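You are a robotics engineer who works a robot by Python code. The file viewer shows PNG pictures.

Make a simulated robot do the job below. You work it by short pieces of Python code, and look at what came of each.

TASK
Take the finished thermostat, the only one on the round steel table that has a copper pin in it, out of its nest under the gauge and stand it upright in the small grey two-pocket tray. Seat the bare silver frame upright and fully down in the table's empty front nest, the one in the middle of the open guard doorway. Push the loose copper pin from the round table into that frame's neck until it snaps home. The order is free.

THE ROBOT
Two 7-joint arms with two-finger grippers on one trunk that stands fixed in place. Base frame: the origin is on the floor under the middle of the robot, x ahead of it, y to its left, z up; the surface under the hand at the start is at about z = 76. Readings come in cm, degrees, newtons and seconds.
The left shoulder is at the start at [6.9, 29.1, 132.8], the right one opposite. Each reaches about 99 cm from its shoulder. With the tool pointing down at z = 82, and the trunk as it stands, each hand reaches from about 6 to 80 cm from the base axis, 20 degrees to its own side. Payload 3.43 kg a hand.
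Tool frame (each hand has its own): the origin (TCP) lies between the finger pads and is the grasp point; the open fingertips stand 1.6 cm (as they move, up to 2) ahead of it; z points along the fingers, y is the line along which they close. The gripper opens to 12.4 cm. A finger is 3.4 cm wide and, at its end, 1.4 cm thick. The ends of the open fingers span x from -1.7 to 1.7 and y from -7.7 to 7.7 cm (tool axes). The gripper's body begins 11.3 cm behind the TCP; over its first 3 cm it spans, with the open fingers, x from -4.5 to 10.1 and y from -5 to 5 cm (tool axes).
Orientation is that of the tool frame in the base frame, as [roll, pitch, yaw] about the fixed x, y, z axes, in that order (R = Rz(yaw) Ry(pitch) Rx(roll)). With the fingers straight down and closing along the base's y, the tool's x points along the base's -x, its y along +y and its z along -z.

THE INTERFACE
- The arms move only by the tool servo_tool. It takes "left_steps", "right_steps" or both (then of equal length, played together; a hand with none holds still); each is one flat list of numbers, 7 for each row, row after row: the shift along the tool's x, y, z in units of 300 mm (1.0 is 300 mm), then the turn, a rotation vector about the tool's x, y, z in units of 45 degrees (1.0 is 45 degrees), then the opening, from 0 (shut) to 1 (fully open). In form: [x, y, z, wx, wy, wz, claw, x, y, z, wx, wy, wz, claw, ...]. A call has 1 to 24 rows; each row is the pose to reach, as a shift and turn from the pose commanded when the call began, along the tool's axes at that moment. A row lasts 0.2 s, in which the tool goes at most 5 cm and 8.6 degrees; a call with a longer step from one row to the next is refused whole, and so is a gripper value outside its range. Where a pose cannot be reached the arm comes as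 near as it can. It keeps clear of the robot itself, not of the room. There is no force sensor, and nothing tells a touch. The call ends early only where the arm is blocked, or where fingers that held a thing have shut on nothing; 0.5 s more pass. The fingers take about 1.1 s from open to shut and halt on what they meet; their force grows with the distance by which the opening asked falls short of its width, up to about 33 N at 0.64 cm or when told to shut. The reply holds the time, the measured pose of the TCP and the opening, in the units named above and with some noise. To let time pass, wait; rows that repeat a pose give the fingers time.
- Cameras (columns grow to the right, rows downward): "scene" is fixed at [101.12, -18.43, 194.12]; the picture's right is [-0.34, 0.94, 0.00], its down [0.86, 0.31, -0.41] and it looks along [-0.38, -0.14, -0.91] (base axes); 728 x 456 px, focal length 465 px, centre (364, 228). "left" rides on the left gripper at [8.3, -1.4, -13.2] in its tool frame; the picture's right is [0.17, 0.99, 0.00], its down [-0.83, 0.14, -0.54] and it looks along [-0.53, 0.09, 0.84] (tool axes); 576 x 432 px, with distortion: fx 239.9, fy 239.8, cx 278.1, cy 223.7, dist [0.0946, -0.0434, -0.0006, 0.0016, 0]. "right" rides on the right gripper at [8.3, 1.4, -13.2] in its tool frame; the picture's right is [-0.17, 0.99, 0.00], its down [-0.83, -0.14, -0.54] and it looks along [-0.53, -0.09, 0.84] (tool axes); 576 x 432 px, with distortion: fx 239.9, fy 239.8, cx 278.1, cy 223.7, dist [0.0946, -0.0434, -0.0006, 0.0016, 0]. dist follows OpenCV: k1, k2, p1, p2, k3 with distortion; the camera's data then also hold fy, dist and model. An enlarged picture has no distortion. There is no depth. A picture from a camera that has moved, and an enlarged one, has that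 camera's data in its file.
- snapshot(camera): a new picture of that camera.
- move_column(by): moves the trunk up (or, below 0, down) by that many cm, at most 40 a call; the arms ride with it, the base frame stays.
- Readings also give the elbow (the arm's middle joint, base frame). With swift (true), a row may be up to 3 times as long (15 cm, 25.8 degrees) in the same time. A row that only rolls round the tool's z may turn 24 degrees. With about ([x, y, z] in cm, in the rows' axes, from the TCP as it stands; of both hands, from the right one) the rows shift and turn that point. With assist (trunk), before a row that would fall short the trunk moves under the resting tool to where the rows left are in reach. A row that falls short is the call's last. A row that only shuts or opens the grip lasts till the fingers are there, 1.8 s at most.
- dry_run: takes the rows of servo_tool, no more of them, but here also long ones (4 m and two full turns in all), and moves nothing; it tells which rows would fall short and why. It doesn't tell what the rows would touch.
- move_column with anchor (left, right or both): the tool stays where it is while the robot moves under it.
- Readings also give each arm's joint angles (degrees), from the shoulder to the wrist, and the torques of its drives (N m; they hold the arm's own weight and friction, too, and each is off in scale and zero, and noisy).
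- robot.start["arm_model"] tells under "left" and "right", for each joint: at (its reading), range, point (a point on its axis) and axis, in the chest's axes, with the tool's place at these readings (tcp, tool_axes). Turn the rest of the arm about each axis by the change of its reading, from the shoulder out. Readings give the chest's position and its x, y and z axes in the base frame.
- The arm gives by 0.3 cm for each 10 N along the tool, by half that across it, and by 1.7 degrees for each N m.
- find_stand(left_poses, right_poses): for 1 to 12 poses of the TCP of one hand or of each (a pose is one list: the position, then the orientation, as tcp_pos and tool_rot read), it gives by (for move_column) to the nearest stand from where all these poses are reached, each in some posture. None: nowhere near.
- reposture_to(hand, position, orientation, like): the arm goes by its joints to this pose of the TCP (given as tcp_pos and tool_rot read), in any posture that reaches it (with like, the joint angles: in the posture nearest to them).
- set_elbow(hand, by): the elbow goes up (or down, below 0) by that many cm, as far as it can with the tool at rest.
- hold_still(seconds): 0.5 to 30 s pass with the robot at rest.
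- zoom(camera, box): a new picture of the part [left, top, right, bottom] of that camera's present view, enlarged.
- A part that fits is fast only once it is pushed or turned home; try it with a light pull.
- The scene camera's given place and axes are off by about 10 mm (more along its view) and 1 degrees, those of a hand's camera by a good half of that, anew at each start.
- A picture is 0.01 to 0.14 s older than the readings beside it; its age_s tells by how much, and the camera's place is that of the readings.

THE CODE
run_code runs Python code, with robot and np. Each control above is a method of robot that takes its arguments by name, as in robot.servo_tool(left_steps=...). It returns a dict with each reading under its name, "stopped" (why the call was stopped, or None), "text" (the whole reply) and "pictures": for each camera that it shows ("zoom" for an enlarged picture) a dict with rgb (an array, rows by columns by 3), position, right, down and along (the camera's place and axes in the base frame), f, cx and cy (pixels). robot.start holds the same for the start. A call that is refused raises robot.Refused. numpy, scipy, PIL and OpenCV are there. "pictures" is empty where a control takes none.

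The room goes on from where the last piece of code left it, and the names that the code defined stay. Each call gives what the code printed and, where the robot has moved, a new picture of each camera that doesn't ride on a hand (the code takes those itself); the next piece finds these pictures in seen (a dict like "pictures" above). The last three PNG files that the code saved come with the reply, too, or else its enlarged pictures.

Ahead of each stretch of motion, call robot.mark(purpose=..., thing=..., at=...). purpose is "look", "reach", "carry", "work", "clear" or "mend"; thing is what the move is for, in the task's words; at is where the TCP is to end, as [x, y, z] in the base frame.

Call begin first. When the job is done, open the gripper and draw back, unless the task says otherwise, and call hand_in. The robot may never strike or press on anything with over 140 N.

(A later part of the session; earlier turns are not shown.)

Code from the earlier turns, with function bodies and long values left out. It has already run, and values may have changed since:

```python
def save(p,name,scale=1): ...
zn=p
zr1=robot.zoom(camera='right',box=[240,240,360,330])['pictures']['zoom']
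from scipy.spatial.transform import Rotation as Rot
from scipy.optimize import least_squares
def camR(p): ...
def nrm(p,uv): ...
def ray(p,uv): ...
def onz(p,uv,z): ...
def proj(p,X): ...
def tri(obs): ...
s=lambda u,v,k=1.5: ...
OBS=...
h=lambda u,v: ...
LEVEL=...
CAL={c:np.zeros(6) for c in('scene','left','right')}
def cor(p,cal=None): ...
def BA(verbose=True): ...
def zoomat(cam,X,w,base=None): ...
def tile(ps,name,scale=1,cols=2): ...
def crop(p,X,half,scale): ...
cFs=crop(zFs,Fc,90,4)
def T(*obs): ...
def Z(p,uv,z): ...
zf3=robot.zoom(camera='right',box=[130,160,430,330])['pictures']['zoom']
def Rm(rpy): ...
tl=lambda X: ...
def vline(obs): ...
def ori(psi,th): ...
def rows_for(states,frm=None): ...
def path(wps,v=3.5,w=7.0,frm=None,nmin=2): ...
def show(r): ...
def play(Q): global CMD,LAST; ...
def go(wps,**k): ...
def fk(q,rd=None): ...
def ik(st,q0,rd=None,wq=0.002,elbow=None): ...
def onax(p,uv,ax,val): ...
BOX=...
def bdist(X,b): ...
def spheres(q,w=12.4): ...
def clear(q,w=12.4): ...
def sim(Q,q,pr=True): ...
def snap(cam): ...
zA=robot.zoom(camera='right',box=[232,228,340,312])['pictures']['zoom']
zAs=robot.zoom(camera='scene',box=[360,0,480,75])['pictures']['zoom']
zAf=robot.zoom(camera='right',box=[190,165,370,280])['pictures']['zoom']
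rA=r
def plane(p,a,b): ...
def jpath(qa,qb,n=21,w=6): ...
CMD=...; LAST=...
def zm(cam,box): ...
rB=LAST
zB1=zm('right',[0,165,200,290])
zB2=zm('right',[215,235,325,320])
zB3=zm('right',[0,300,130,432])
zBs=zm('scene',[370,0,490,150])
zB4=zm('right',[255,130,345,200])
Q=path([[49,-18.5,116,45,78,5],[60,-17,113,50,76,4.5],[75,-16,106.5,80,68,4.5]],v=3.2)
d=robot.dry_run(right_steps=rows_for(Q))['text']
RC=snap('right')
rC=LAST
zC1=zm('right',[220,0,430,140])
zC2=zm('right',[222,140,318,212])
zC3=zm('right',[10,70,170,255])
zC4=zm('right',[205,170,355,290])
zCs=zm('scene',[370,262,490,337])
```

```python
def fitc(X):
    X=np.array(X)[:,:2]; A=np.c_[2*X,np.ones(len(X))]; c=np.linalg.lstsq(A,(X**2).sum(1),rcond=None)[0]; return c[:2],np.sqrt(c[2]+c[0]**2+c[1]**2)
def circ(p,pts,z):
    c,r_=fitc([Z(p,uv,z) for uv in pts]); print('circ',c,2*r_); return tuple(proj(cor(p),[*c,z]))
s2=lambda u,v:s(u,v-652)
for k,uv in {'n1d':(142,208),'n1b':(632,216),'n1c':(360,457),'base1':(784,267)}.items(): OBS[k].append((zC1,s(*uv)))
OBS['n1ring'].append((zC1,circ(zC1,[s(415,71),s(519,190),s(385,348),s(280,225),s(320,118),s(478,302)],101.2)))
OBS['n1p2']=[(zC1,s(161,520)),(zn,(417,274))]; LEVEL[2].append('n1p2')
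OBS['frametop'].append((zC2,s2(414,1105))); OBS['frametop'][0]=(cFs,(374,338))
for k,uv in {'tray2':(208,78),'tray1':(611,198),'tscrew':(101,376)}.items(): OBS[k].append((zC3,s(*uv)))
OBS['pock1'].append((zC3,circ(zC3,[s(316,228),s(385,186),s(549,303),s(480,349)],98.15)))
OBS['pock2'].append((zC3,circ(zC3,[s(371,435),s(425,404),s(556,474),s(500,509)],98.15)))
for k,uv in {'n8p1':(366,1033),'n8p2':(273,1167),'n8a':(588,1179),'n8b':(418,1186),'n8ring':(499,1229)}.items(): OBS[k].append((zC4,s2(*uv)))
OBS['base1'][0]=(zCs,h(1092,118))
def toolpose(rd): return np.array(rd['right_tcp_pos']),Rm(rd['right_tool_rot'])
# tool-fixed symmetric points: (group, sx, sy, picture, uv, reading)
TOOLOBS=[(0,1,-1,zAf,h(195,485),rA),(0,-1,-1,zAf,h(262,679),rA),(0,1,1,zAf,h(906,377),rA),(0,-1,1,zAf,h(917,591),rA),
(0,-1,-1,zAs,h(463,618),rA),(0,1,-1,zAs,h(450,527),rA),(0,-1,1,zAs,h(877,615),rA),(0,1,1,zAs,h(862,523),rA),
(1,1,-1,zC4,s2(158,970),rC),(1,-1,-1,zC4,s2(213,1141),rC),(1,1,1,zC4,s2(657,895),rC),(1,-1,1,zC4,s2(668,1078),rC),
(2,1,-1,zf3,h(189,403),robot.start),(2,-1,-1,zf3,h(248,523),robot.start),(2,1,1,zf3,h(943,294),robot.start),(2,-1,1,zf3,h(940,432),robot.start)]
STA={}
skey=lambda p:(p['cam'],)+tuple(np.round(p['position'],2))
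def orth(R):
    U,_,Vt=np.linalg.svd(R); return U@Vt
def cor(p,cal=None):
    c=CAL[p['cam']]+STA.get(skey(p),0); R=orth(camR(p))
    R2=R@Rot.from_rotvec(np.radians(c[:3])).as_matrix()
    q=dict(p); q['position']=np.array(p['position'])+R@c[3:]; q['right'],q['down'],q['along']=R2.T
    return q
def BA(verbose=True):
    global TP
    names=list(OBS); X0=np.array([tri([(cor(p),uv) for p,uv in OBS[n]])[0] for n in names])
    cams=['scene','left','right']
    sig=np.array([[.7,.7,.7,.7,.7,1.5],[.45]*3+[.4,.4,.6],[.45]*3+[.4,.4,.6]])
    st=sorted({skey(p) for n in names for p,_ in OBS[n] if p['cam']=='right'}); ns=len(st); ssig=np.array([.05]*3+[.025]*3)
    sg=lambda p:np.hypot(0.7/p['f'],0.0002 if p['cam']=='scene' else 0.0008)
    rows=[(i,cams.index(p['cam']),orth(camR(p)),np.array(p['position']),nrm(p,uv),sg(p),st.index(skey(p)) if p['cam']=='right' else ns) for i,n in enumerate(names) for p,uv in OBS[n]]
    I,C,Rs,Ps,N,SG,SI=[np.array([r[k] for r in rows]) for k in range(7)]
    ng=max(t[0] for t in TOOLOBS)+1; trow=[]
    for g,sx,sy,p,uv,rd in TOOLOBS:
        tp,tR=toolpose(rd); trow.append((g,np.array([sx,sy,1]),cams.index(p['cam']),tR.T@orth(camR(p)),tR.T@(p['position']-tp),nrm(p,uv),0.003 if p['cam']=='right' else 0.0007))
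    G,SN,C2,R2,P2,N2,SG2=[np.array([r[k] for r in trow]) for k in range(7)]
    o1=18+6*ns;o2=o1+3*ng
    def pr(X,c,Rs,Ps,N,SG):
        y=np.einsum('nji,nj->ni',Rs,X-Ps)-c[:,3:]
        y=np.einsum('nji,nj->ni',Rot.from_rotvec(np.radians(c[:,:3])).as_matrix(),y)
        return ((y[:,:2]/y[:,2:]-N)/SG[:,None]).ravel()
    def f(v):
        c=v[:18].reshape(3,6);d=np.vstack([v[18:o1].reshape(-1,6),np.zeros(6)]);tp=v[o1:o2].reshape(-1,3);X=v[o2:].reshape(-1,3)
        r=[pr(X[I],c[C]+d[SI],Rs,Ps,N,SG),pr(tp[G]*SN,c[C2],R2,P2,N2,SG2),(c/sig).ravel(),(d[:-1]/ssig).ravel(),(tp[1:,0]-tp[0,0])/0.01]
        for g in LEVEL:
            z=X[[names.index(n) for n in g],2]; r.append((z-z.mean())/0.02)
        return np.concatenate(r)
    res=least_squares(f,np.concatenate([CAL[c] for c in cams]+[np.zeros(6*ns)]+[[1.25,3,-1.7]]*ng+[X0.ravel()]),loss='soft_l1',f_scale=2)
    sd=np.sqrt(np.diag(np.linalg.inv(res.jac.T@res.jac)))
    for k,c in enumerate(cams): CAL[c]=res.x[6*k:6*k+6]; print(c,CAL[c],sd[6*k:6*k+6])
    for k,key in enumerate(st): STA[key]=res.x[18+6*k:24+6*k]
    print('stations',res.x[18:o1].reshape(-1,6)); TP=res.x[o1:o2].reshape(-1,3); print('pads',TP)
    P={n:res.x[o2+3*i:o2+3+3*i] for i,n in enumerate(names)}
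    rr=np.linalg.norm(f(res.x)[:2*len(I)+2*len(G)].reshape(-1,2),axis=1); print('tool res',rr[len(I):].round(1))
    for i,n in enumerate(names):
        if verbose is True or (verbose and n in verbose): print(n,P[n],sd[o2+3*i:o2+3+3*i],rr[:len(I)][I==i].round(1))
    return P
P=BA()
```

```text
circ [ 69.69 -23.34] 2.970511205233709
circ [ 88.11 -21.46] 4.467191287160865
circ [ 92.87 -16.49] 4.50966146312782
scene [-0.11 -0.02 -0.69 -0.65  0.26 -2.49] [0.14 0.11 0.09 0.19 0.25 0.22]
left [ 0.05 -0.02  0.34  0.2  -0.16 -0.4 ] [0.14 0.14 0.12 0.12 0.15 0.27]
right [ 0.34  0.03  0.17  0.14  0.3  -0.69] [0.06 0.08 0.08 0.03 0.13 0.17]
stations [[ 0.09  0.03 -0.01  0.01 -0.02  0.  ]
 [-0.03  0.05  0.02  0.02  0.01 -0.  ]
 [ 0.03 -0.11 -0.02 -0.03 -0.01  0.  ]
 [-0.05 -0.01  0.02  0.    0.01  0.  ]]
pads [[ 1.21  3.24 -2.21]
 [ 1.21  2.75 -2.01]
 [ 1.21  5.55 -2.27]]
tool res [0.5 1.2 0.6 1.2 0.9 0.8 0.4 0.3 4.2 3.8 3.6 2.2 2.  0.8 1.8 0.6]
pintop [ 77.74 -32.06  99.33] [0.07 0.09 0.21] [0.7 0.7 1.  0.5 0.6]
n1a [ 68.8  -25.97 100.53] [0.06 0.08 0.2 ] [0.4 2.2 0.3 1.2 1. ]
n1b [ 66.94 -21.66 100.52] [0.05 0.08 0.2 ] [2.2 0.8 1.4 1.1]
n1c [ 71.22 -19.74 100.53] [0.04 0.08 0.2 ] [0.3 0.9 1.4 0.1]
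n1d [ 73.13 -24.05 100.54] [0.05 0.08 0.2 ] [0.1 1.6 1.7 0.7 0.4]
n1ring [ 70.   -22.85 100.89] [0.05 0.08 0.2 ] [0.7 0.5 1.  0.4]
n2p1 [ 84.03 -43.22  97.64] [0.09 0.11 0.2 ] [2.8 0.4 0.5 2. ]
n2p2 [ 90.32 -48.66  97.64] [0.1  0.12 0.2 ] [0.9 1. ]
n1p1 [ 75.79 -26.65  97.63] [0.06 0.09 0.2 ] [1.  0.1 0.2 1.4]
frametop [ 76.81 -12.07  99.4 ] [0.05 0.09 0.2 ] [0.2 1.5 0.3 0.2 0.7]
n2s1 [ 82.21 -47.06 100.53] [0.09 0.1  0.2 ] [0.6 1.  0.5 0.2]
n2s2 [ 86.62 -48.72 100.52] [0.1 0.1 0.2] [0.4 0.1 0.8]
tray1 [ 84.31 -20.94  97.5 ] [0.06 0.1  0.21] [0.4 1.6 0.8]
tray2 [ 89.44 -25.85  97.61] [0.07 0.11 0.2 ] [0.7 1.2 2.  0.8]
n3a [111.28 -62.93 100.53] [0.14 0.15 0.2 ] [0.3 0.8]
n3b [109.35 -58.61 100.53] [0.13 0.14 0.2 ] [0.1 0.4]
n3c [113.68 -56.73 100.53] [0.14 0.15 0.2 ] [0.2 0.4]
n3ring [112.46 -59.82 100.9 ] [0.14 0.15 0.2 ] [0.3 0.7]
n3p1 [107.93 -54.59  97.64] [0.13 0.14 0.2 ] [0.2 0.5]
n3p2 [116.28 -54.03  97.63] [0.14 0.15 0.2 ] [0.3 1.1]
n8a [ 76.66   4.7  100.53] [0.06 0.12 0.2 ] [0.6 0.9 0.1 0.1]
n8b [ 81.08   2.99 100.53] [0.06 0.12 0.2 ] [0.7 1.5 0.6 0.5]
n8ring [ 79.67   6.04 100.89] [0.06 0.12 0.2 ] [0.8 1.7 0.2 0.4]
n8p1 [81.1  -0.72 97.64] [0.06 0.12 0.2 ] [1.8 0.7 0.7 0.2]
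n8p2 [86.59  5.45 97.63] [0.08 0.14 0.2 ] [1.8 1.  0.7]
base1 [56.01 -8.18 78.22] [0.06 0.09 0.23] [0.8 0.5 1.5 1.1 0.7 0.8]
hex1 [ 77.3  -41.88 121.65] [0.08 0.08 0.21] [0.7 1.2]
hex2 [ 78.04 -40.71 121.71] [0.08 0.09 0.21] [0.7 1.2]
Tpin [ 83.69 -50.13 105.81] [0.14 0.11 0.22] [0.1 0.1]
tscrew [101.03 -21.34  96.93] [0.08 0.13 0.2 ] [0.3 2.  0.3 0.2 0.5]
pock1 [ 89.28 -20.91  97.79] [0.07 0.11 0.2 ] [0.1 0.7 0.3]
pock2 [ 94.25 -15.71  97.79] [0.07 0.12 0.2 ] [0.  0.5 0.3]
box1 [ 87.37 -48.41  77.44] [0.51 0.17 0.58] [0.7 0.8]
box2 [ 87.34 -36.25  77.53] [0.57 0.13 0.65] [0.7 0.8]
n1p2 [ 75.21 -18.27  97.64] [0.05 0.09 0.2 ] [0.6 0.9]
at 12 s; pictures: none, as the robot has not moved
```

```python
rim=[s2(191,965),s2(619,955),s2(410,799),s2(250,857),s2(565,850),s2(230,1050),s2(590,1035),s2(308,1106),s2(520,1099)]
for z in (96.9,97.1,97.3,97.5): print(z,fitc([Z(zC2,uv,z) for uv in rim]))
print('neck',fitc([Z(zC2,uv,99.4) for uv in [s2(311,1103),s2(516,1100),s2(410,1172),s2(430,1034)]]))
F=P['frametop']
for uv in [(302,851),(369,831),(304,899),(374,881)]: print(onax(zC2,s2(*uv),1,F[1]-2.17))
for uv in [(334,1022),(405,1003)]: print(Z(zC2,s2(*uv),99.38))
for uv in [(415,915),(418,960),(420,995)]: print('spring',onax(zC2,s2(*uv),1,F[1]-0.75))
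tp,tR=toolpose(rA)
for uv in [(420,843),(880,838)]:
    o,d=ray(cor(zAs),h(*uv)); o=tR.T@(o-tp); d=tR.T@d; print('tip',o+d*(-1.4-o[0])/d[0],d)
for uv in [(463,618),(877,615)]:
    o,d=ray(cor(zAs),h(*uv)); o=tR.T@(o-tp); d=tR.T@d; print('pad',o+d*(-1.21-o[0])/d[0])
tp,tR=toolpose(rC)
for uv,y in [((185,785),-2.9),((640,715),2.9)]:
    o,d=ray(cor(zC4),s2(*uv)); o=tR.T@(o-tp); d=tR.T@d; print('tip hand',o+d*(1.5-o[0])/d[0])
```

```text
96.9 (array([ 76.9 , -11.74]), np.float64(2.5479178689151576))
97.1 (array([ 76.84, -11.91]), np.float64(2.5216285032078223))
97.3 (array([ 76.78, -12.09]), np.float64(2.495339137501214))
97.5 (array([ 76.72, -12.26]), np.float64(2.4690497717966213))
neck (array([ 76.8 , -12.09]), np.float64(1.1231078621822042))
[ 77.21 -14.24  97.32]
[ 76.42 -14.24  97.34]
[ 77.19 -14.24  98.11]
[ 76.38 -14.24  98.17]
[ 77.14 -13.58  99.38]
[ 76.35 -13.55  99.38]
spring [ 76.41 -12.82  97.2 ]
spring [ 76.41 -12.82  97.95]
spring [ 76.41 -12.82  98.51]
tip [-1.4  -3.7   1.75] [0.79 0.09 0.6 ]
tip [-1.4   3.77  1.77] [0.79 0.16 0.6 ]
pad [-1.21 -3.26 -2.27]
pad [-1.21  3.23 -2.24]
tip hand [ 1.5  -2.83  2.12]
tip hand [1.5  3.32 2.06]
at 12 s; pictures: none, as the robot has not moved
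```

```python
robot.mark(purpose='reach',thing='bare silver frame',at=[76.8,-12.08,100.05])
Q=path([[76.72,-12.8,102.8,86,68,4.5],[76.79,-12.08,100.05,86,68,4.5]],v=1.8)
d=robot.dry_run(right_steps=rows_for(Q))['text']; print(d); assert d.startswith('every')
r=play(Q); rD=r
zD=zm('right',[205,170,355,290]); zDs=zm('scene',[370,270,490,345])
save(zD,'a.png',2); save(zDs,'b.png',2)
```

```text
every row is in reach
t 14.1 stopped None tcp [76.87, -12.15, 100.11] err [ 0.08 -0.07  0.06] rot err [-0.09  0.1  -0.06] w 4.43
  q [120.9, 2.6, -132.5, 35.7, -44.0, 51.4, 59.3] tau [31.5, 0.29, 4.29, -5.51, 0.59, 0.33, 0.01] elbow [45.5, -28.46, 134.67] chest [5.03, 0.07, 133.68]
at 14 s; pictures: scene, a.png, b.png
```

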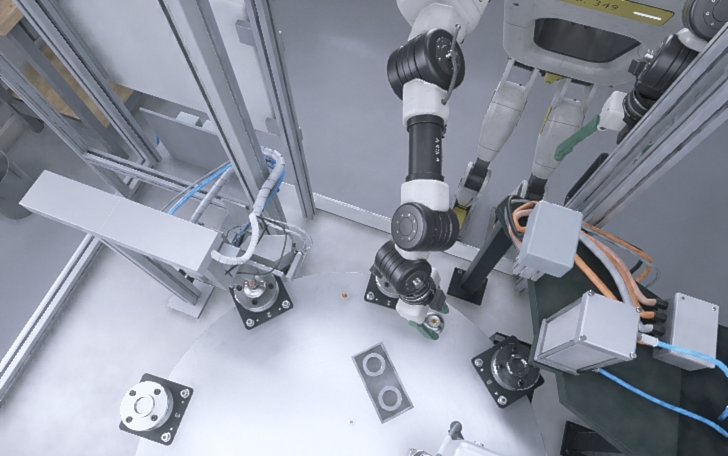

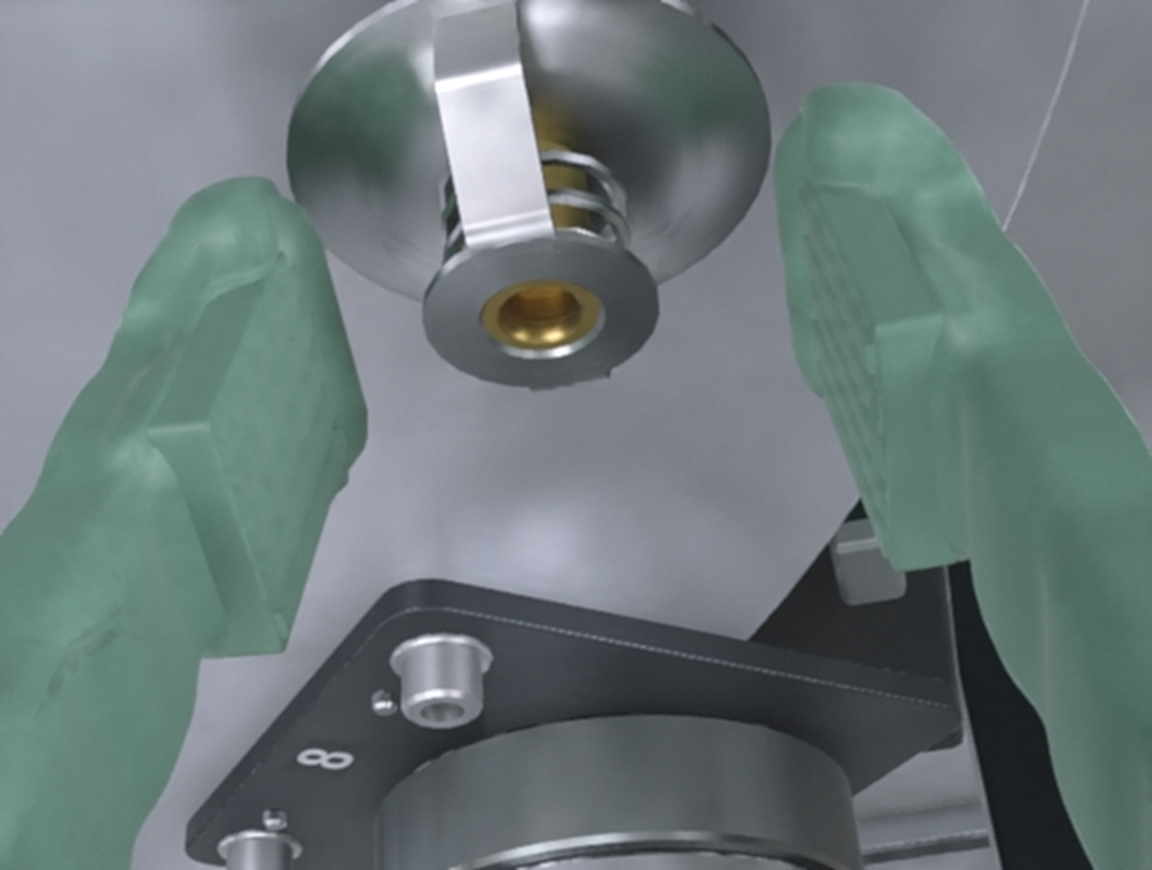

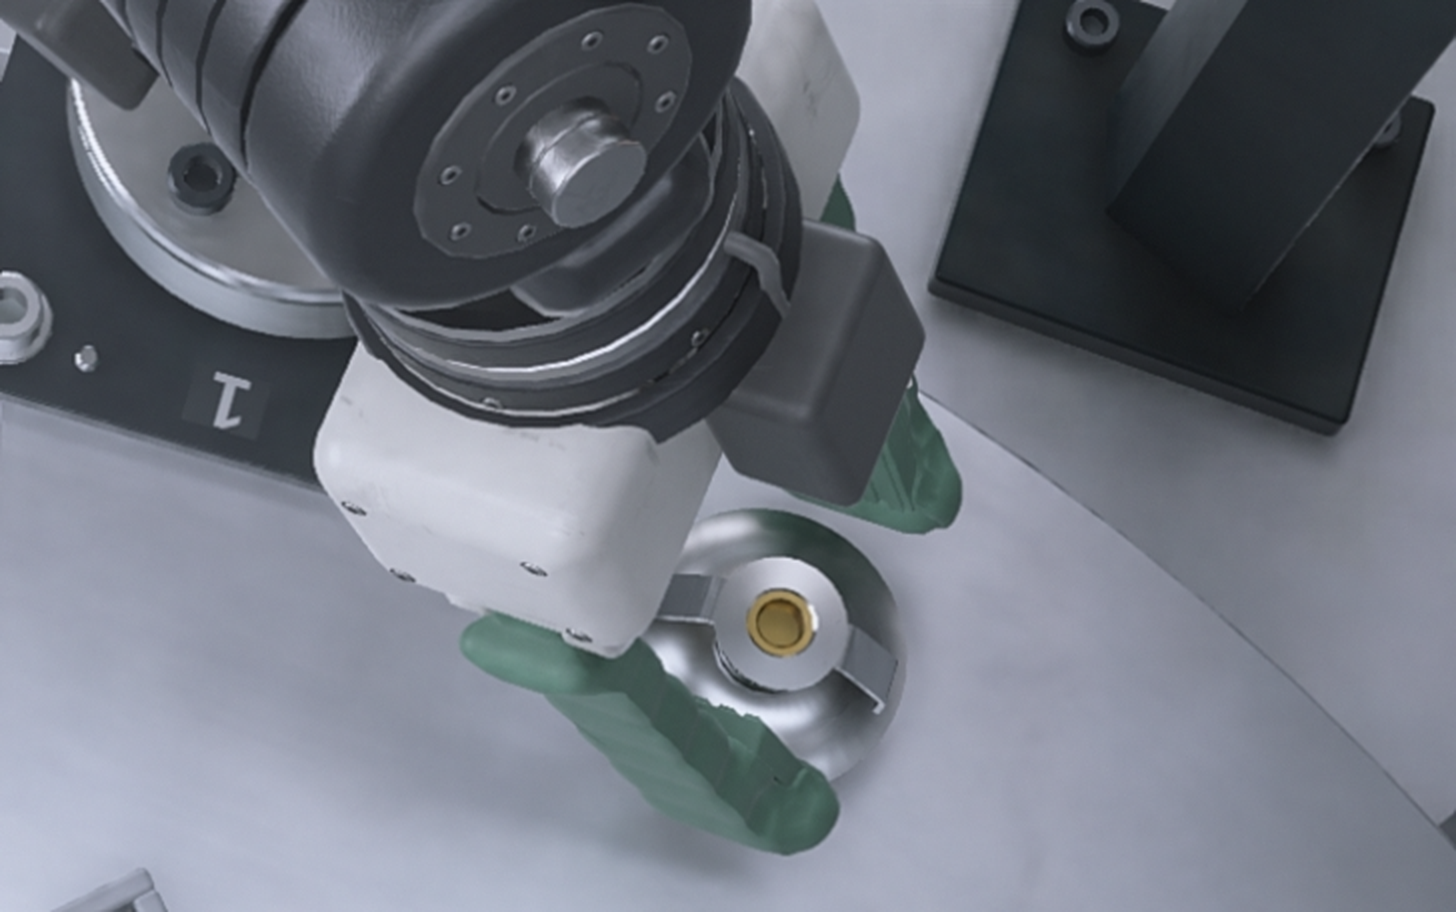

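```python
OBS['frametop'].append((zD,h(542,317))); OBS['n8p1'].append((zD,h(441,712)))
tp,tR=toolpose(rD); print(tR.T@(Z(zD,h(542,317),99.4)-tp))
def grip(w,n=1):
    q=CMD.copy(); q[5]=w; return play([q]*n)
Q=[]
for w in (3.6,2.8,2.1,1.4,0): q=CMD.copy(); q[5]=w; Q.append(q)
r=play(Q); rE=r
zE=zm('right',[205,150,355,270]); zEs=zm('scene',[370,270,490,345])
save(zE,'a.png',2); save(zEs,'b.png',2)
```

```text
[0.26 0.1  0.66]
t 16.0 stopped None tcp [76.87, -12.14, 100.09] err [ 0.08 -0.06  0.04] rot err [-0.09  0.1  -0.06] w 2.24
  q [120.9, 2.6, -132.5, 35.7, -44.0, 51.5, 59.3] tau [32.01, 0.46, 4.85, -5.49, 0.57, 0.22, 0.02] elbow [45.5, -28.46, 134.67] chest [5.03, 0.08, 133.68]
at 16 s; pictures: scene, a.png, b.png
```

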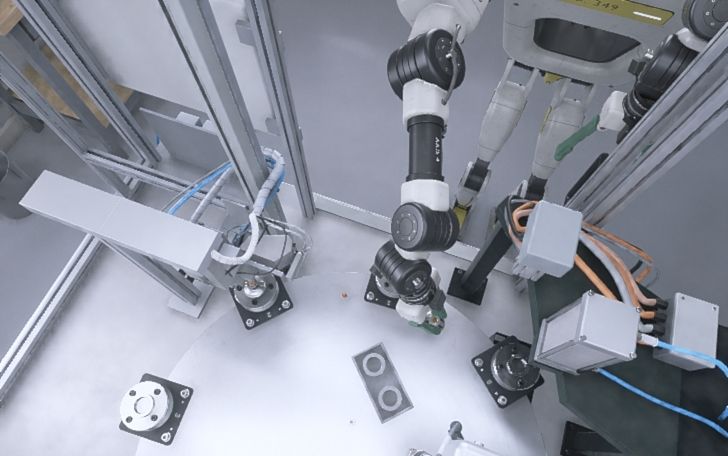

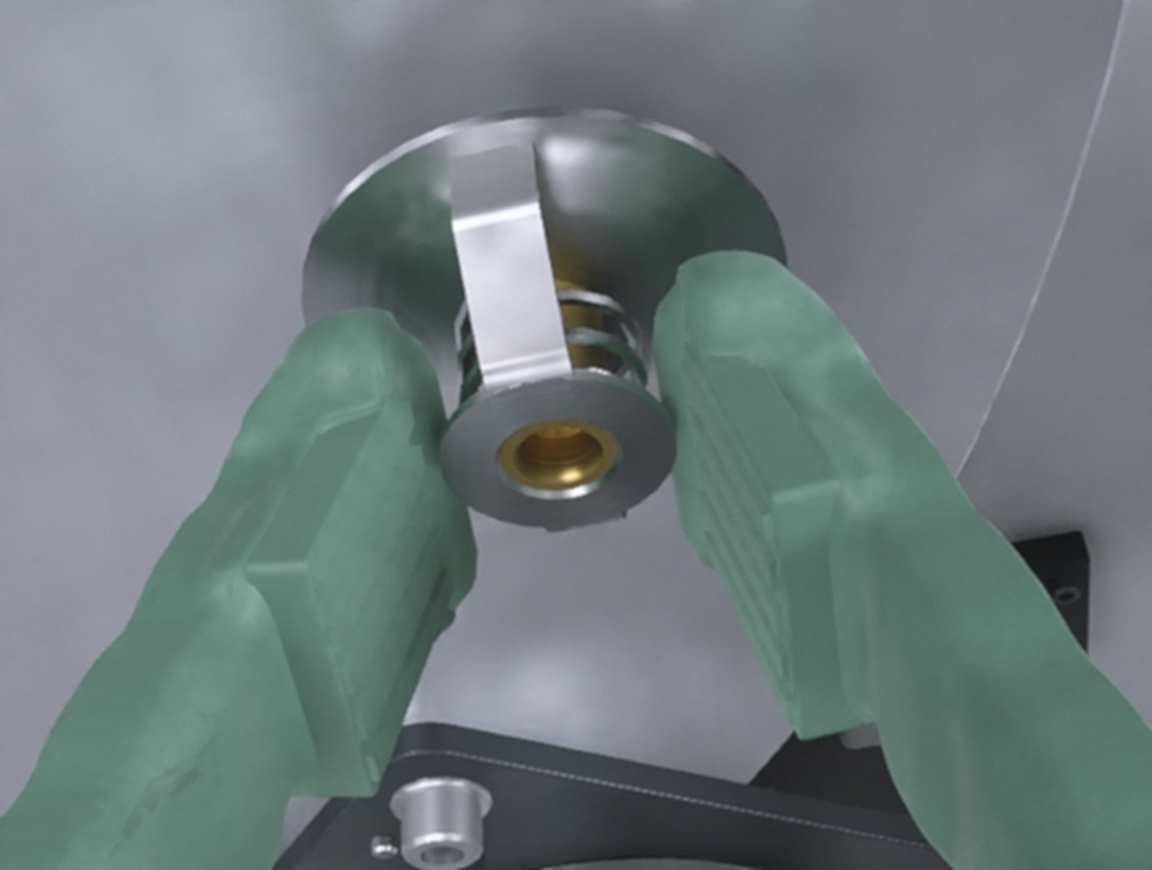

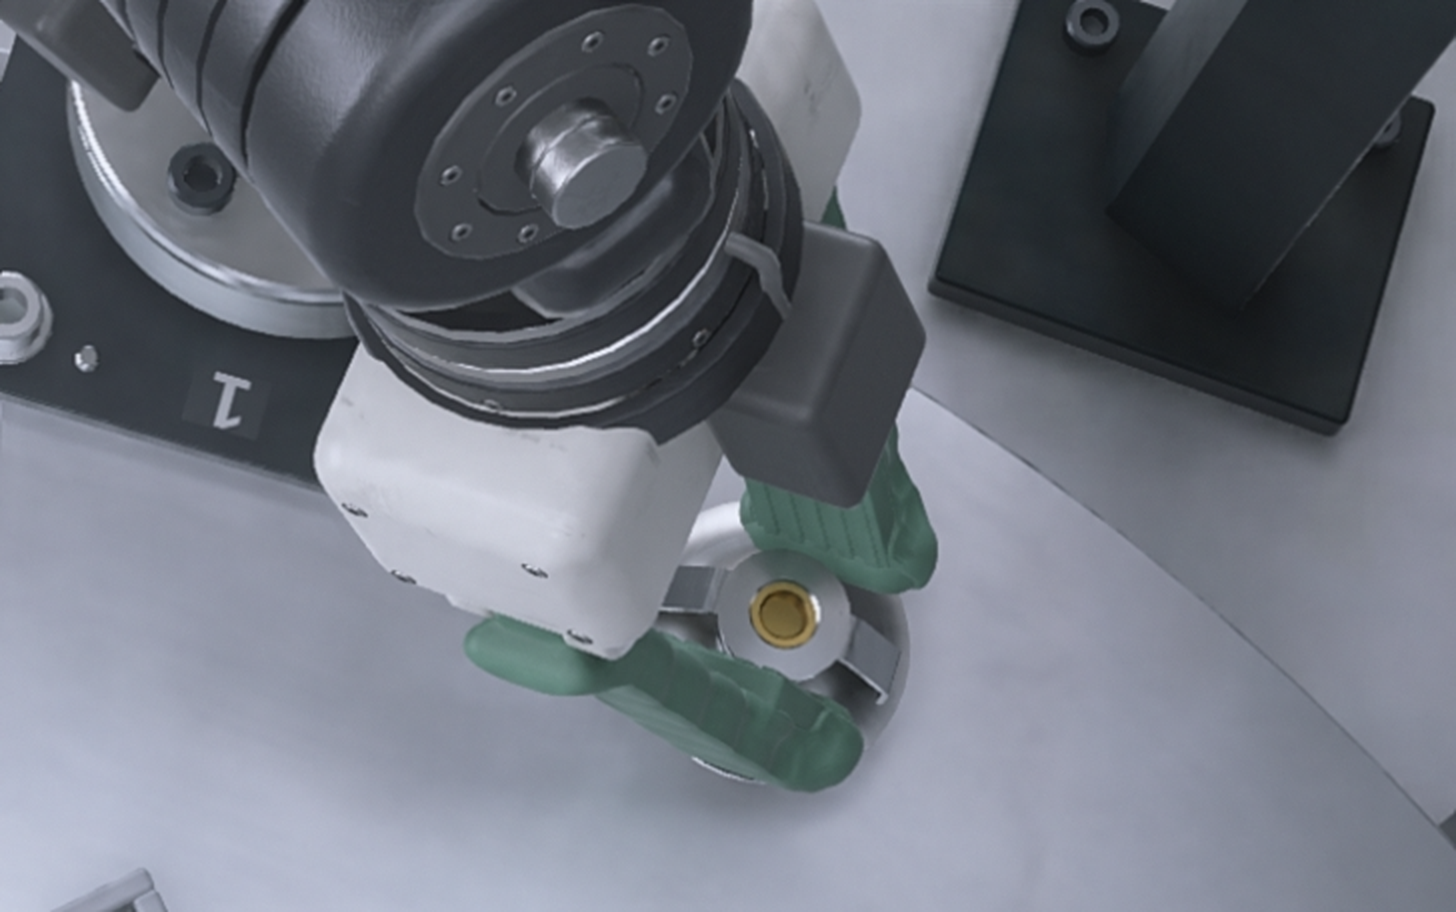

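```python
tp,tR=toolpose(rE); X,e=T((zE,h(559,457)),(zEs,h(785,614))); print(X,e,tR.T@(X-tp)); NECK=tR.T@(X-tp)
print(T((zD,h(542,317)),(zDs,h(782,623))))
N1=P['n1ring']; off=ori(20,68)@NECK; print(off)
tgt=[N1[0]-off[0],N1[1]-off[1],105.6,20,68,0]
Q=path([[76.6,-12.4,103.5,83,68,0],[74,-17,106.8,58,68,0],tgt],v=2.2,w=6.5)
q=sim(Q,np.array(LAST['right_joint angles']))
d=robot.dry_run(right_steps=rows_for(Q))['text']; print(d); assert d.startswith('every') and clear(q,2.3)[0]>3
robot.mark(purpose='carry',thing='bare silver frame',at=[float(tgt[0]),float(tgt[1]),103.8])
r=play(Q); rF=r
RF=snap('right'); zF=zm('right',[205,130,355,250]); zFs=zm('scene',[340,235,460,310])
save(RF,'a.png',2); save(zF,'b.png',2); save(zFs,'c.png',2)
```

```text
[ 76.61 -12.05  99.31] [0. 0.] [0.23 0.26 0.75]
(array([ 76.78, -12.06,  99.33]), array([0., 0.]))
[-0.02  0.27 -0.78]
[ 77. -12. 101.  86.  68.   0.] [ 122.    3. -132.   37.  -45.   51.   59.] el [ 45. -29. 136.] 6.3 green e0.00
[ 77. -12. 102.  85.  68.   0.] [ 123.    4. -131.   39.  -46.   50.   60.] el [ 45. -29. 137.] 6.7 green e0.00
[ 77. -12. 104.  83.  68.   0.] [ 125.    6. -129.   42.  -48.   48.   62.] el [ 45. -30. 138.] 7.5 green2 e0.00
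[ 76. -13. 105.  78.  68.   0.] [ 127.    9. -125.   48.  -49.   43.   65.] el [ 45. -33. 139.] 7.6 green e0.00
[ 76. -14. 106.  73.  68.   0.] [ 128.   14. -121.   55.  -51.   36.   71.] el [ 44. -35. 140.] 7.5 green e0.00
[ 75. -16. 106.  66.  68.   0.] [ 129.   18. -118.   62.  -52.   30.   78.] el [ 43. -38. 141.] 7.6 green e0.00
[ 74. -17. 107.  59.  68.   0.] [ 130.   21. -116.   67.  -53.   25.   85.] el [ 43. -40. 141.] 6.7 post e0.00
[ 74. -18. 107.  54.  68.   0.] [ 130.   24. -115.   72.  -54.   20.   91.] el [ 42. -42. 141.] 5.9 post e0.00
[ 73. -19. 107.  48.  68.   0.] [ 130.   26. -114.   76.  -55.   16.   97.] el [ 42. -43. 141.] 5.4 post e0.00
[ 72. -20. 107.  43.  68.   0.] [ 130.   28. -113.   79.  -55.   12.  103.] el [ 41. -44. 141.] 5.1 post e0.00
[ 72. -21. 107.  37.  68.   0.] [ 130.   29. -112.   82.  -56.    9.  109.] el [ 41. -45. 141.] 5.0 post e0.00
[ 71. -21. 106.  31.  68.   0.] [ 130.   31. -111.   85.  -58.    6.  116.] el [ 40. -46. 141.] 5.0 panel e0.00
[ 71. -22. 106.  26.  68.   0.] [ 130.   32. -111.   88.  -59.    2.  122.] el [ 40. -47. 141.] 4.4 panel e0.00
[ 70. -23. 106.  22.  68.   0.] [ 130.   32. -111.   89.  -60.    1.  126.] el [ 40. -47. 141.] 4.1 panel e0.00
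[ 70. -23. 106.  20.  68.   0.] [ 130.   33. -111.   90.  -60.   -0.  128.] el [ 40. -47. 141.] 4.0 panel e0.00
every row is in reach
t 19.5 stopped None tcp [70.06, -23.02, 105.59] err [ 0.04  0.1  -0.01] rot err [0.09 0.03 0.14] w 2.24
  q [128.2, 33.1, -107.6, 89.4, -62.1, -1.6, 127.1] tau [25.75, -1.6, 11.26, -1.51, 0.69, -0.27, -0.03] elbow [39.85, -47.56, 140.02] chest [5.03, 0.06, 133.68]
at 19 s; pictures: scene, a.png, b.png, c.png
```

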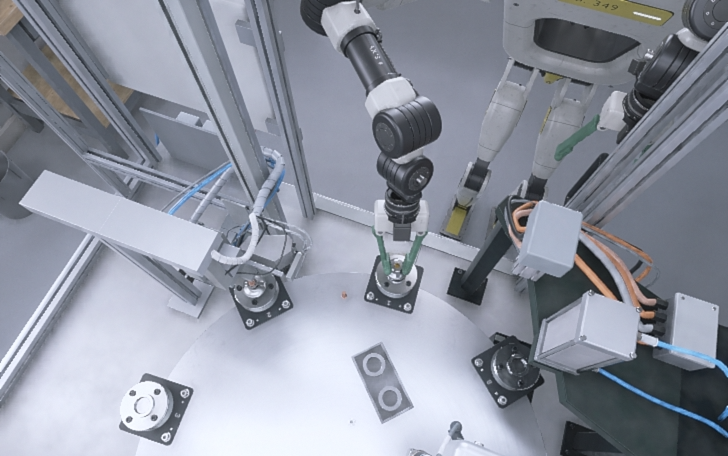

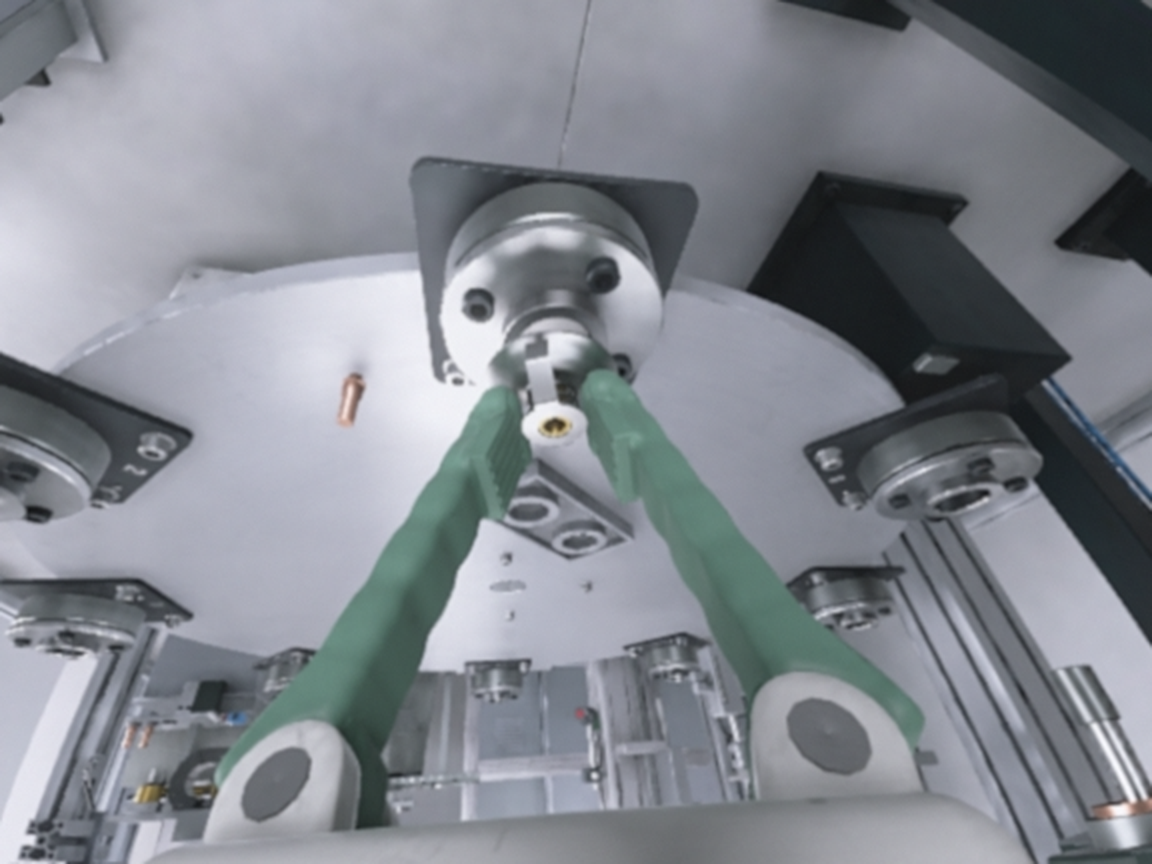

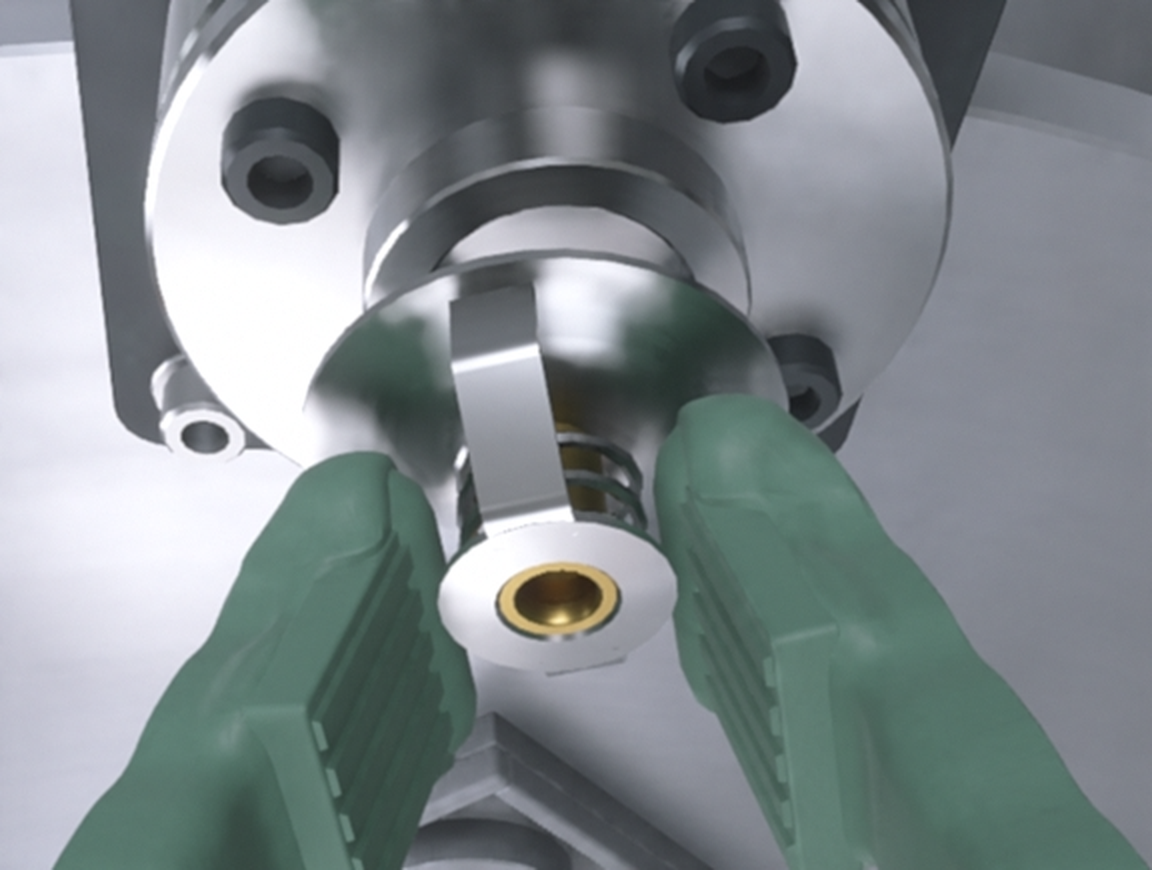

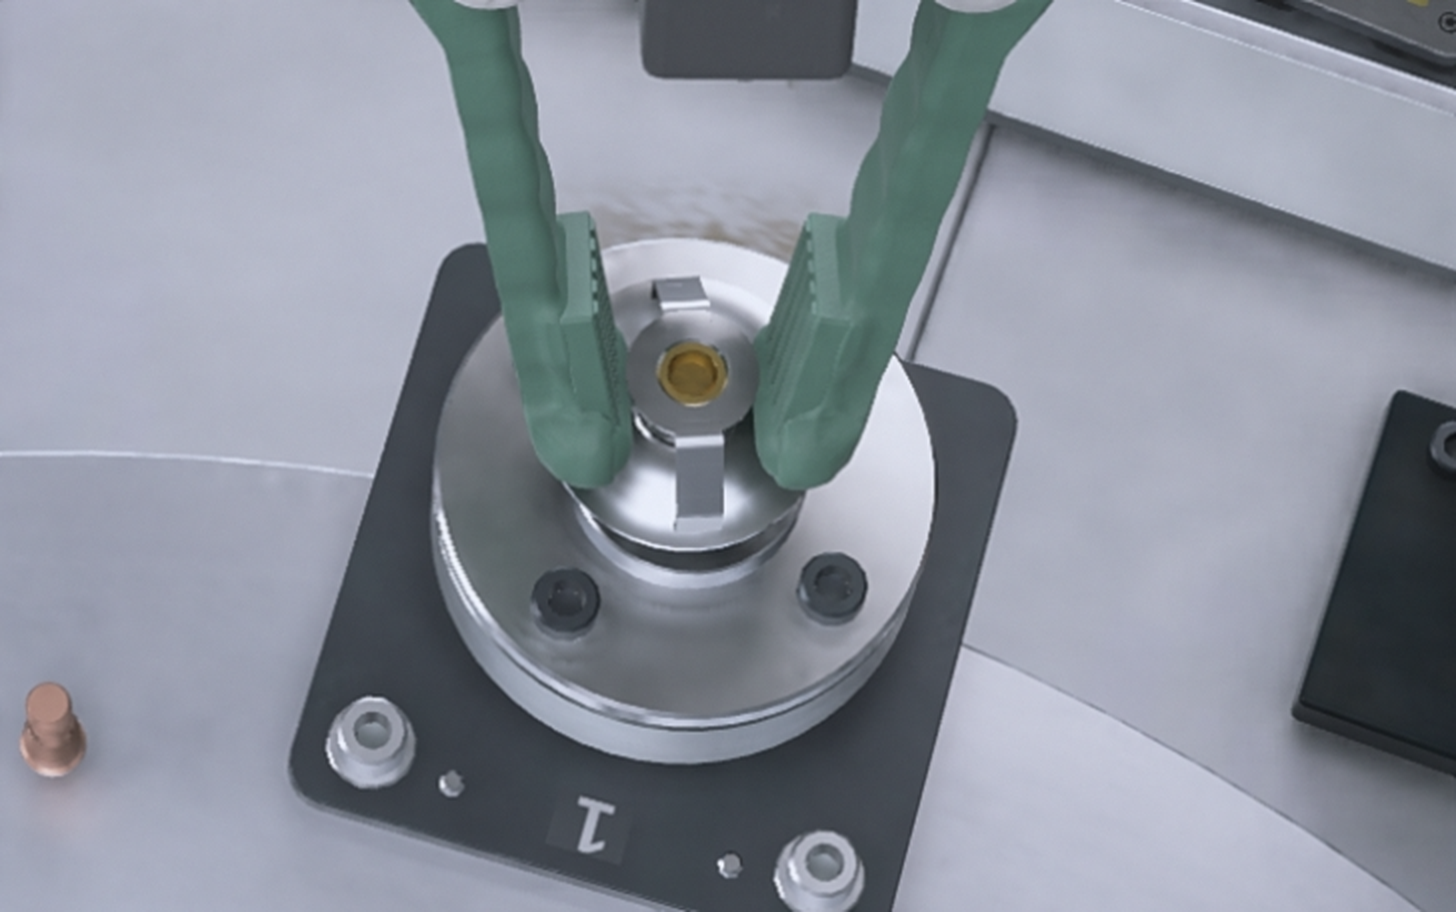

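```python
zF2=zm('right',[0,160,200,280]); zF3=zm('right',[235,220,335,315]); zF4=zm('right',[128,164,224,236]); zFl=zm('left',[45,235,141,307])
tile([zF2,zF3],'a.png',1.5,1); tile([zF4,zFl],'b.png',1.5,1)
for k,uv in {'n1a':(279,181),'n1b':(735,73),'n1p1':(205,437)}.items(): OBS[k].append((zF,h(*uv)))
for k,uv in {'n1d':(566,595),'n1c':(834,581),'n1p1':(371,732),'n1p2':(824,863),'pintop':(48,703)}.items(): OBS[k].append((zFs,h(*uv)))
OBS['neckF']=[(zF,h(559,601)),(zFs,h(692,372))]
OBS['frametop'].append((zDs,h(782,623)))
P=BA(['neckF','n1ring','pintop','n1a','n1b','n1c','n1d','frametop'])
tp,tR=toolpose(rF); print(tR.T@(P['neckF']-tp))
zz=P['neckF'][2]-2.1
print('flange hand',fitc([Z(zF,h(*uv),zz) for uv in [(565,250),(430,277),(340,341),(305,405),(690,281),(760,338),(788,405)]]))
print('flange scene',fitc([Z(zFs,h(*uv),zz) for uv in [(565,487),(620,535),(685,551),(750,535),(800,492),(640,281),(730,281)]]))
print('ring hand',fitc([Z(zF,h(*uv),P['n1ring'][2]) for uv in [(560,163),(420,215),(368,300),(700,210),(748,300)]]))
```

```text
scene [-0.09 -0.05 -0.69 -0.62  0.3  -2.63] [0.14 0.11 0.06 0.18 0.24 0.2 ]
left [ 0.05 -0.04  0.3   0.18 -0.12 -0.4 ] [0.14 0.14 0.11 0.11 0.12 0.26]
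right [ 0.34  0.02  0.15  0.14  0.34 -0.74] [0.05 0.06 0.07 0.02 0.1  0.12]
stations [[ 0.09  0.04 -0.02  0.01 -0.02  0.  ]
 [-0.05  0.06  0.02  0.02  0.01 -0.01]
 [ 0.02 -0.09 -0.02 -0.03 -0.    0.  ]
 [ 0.04 -0.03 -0.01 -0.02 -0.03 -0.01]
 [-0.06 -0.01  0.03  0.01  0.02  0.01]
 [-0.03 -0.01 -0.   -0.01  0.02  0.  ]]
pads [[ 1.21  3.24 -2.28]
 [ 1.21  2.75 -2.08]
 [ 1.21  5.55 -2.34]]
tool res [0.7 1.3 0.9 1.5 0.8 1.  0.3 0.3 3.9 3.5 3.5 2.  2.3 1.1 2.1 0.8]
pintop [ 77.8  -32.06  99.37] [0.05 0.05 0.15] [1.2 0.6 0.7 0.6 0.6 0.5]
n1a [ 68.85 -25.97 100.6 ] [0.04 0.04 0.14] [0.8 2.5 0.7 0.6 0.9 0.9]
n1b [ 66.95 -21.66 100.59] [0.03 0.04 0.14] [1.7 0.8 1.2 1.5 0.8]
n1c [ 71.22 -19.74 100.6 ] [0.03 0.05 0.14] [0.7 0.8 1.5 0.6 2. ]
n1d [ 73.14 -24.05 100.61] [0.04 0.05 0.14] [0.8 1.4 1.7 0.7 0.4 1.8]
n1ring [ 70.01 -22.85 100.95] [0.03 0.04 0.14] [1.1 0.4 0.9 0.4]
frametop [ 76.83 -12.05  99.43] [0.03 0.05 0.14] [0.4 1.8 0.6 0.6 0.2 0.9 0.2]
neckF [ 69.94 -23.13 105.01] [0.04 0.04 0.14] [0.2 0.4]
[ 0.36 -0.06  0.48]
flange hand (array([ 69.94, -23.13]), np.float64(2.475501466404636))
flange scene (array([ 69.91, -23.15]), np.float64(2.5266458011975237))
ring hand (array([ 70.06, -22.85]), np.float64(2.0892317675667775))
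at 19 s; pictures: a.png, b.png
```

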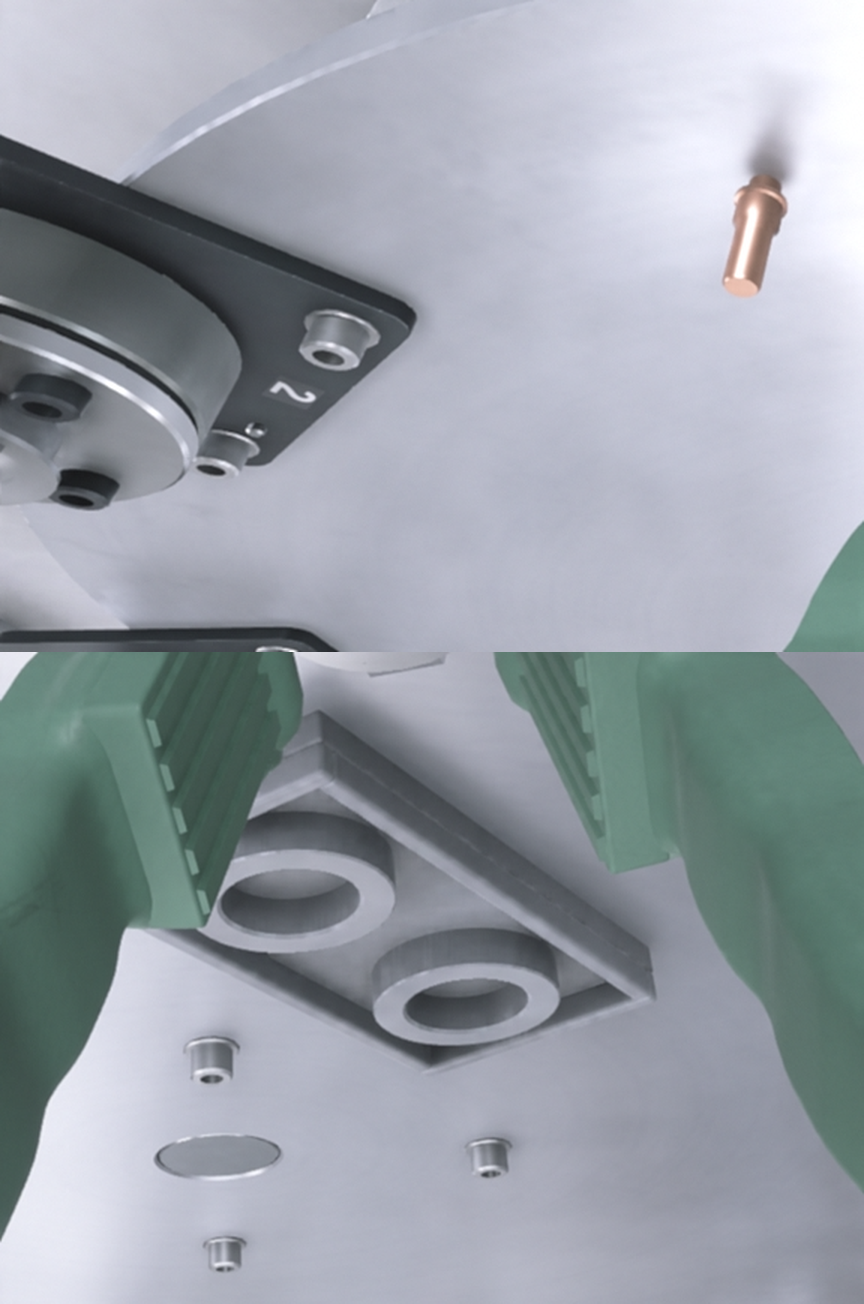

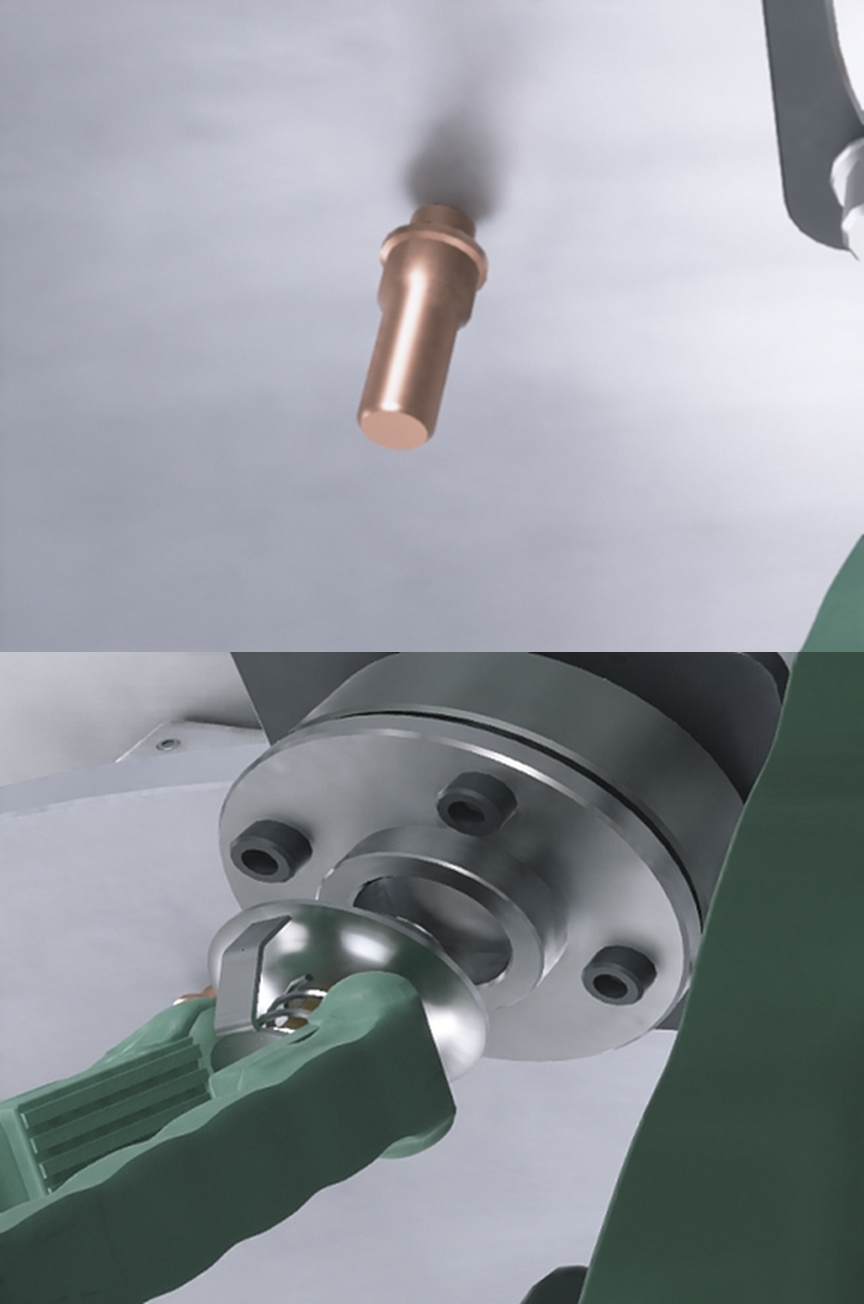

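```python
for nm,p,rd in [('A',zA,rA),('B',zB1,rB),('C',zC1,rC),('D',zD,rD),('E',zE,rE),('F',zF,rF),('F4',zF4,rF)]:
    tp,tR=toolpose(rd); print(nm,tR.T@(p['position']-tp),(tR.T@p['along']).round(4).tolist(),p['f'],p['cx'],p['cy'],rd['right_tool_rot'])
for p,uv,rd in [(zE,h(559,457),rE),(zF,h(559,601),rF)]:
    tp,tR=toolpose(rd); o,d=ray(cor(p),uv); o=tR.T@(o-tp); d=tR.T@d; print(nrm(p,uv).round(4).tolist(),o+d*(0.6-o[2])/d[2])
print('flange left',fitc([Z(zFl,s2(*uv),zz) for uv in [(208,955),(240,913),(300,899),(390,917),(460,965),(489,1025),(475,1062)]]))
print('ring left',fitc([Z(zFl,s2(*uv),P['n1ring'][2]) for uv in [(322,890),(380,853),(480,875),(545,955),(520,1000)]]))
```

```text
A [  8.31   1.22 -13.28] [-0.5305, -0.0889, 0.8431] 1256.2 247.4 -22.6 [-179.7, 10.0, -157.9]
B [  8.44   1.34 -13.26] [-0.534, -0.0874, 0.8411] 729.7 810.5 206.1 [180.0, 15.0, -135.2]
C [  8.4    1.44 -13.31] [-0.5289, -0.0896, 0.844] 679.0 162.2 633.3 [179.9, 22.3, -100.0]
D [  8.37   1.57 -13.1 ] [-0.532, -0.0935, 0.8416] 874.2 281.5 194.8 [179.9, 21.9, -94.1]
E [  8.38   1.57 -13.1 ] [-0.5319, -0.0934, 0.8417] 875.0 281.5 266.6 [179.9, 21.9, -94.1]
F [  8.49   1.24 -13.3 ] [-0.5335, -0.0901, 0.8409] 878.6 281.5 338.6 [179.9, 22.0, -159.9]
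F4 [  8.49   1.24 -13.3 ] [-0.5335, -0.0901, 0.8409] 1461.5 896.9 360.3 [179.9, 22.0, -159.9]
[-0.0023, -0.0435] [0.27 0.25 0.6 ]
[-0.0023, -0.0434] [ 0.29 -0.08  0.6 ]
flange left (array([ 69.92, -23.13]), np.float64(2.483092765660329))
ring left (array([ 70.05, -22.81]), np.float64(2.1063820001700124))
at 19 s; pictures: none, as the robot has not moved
```

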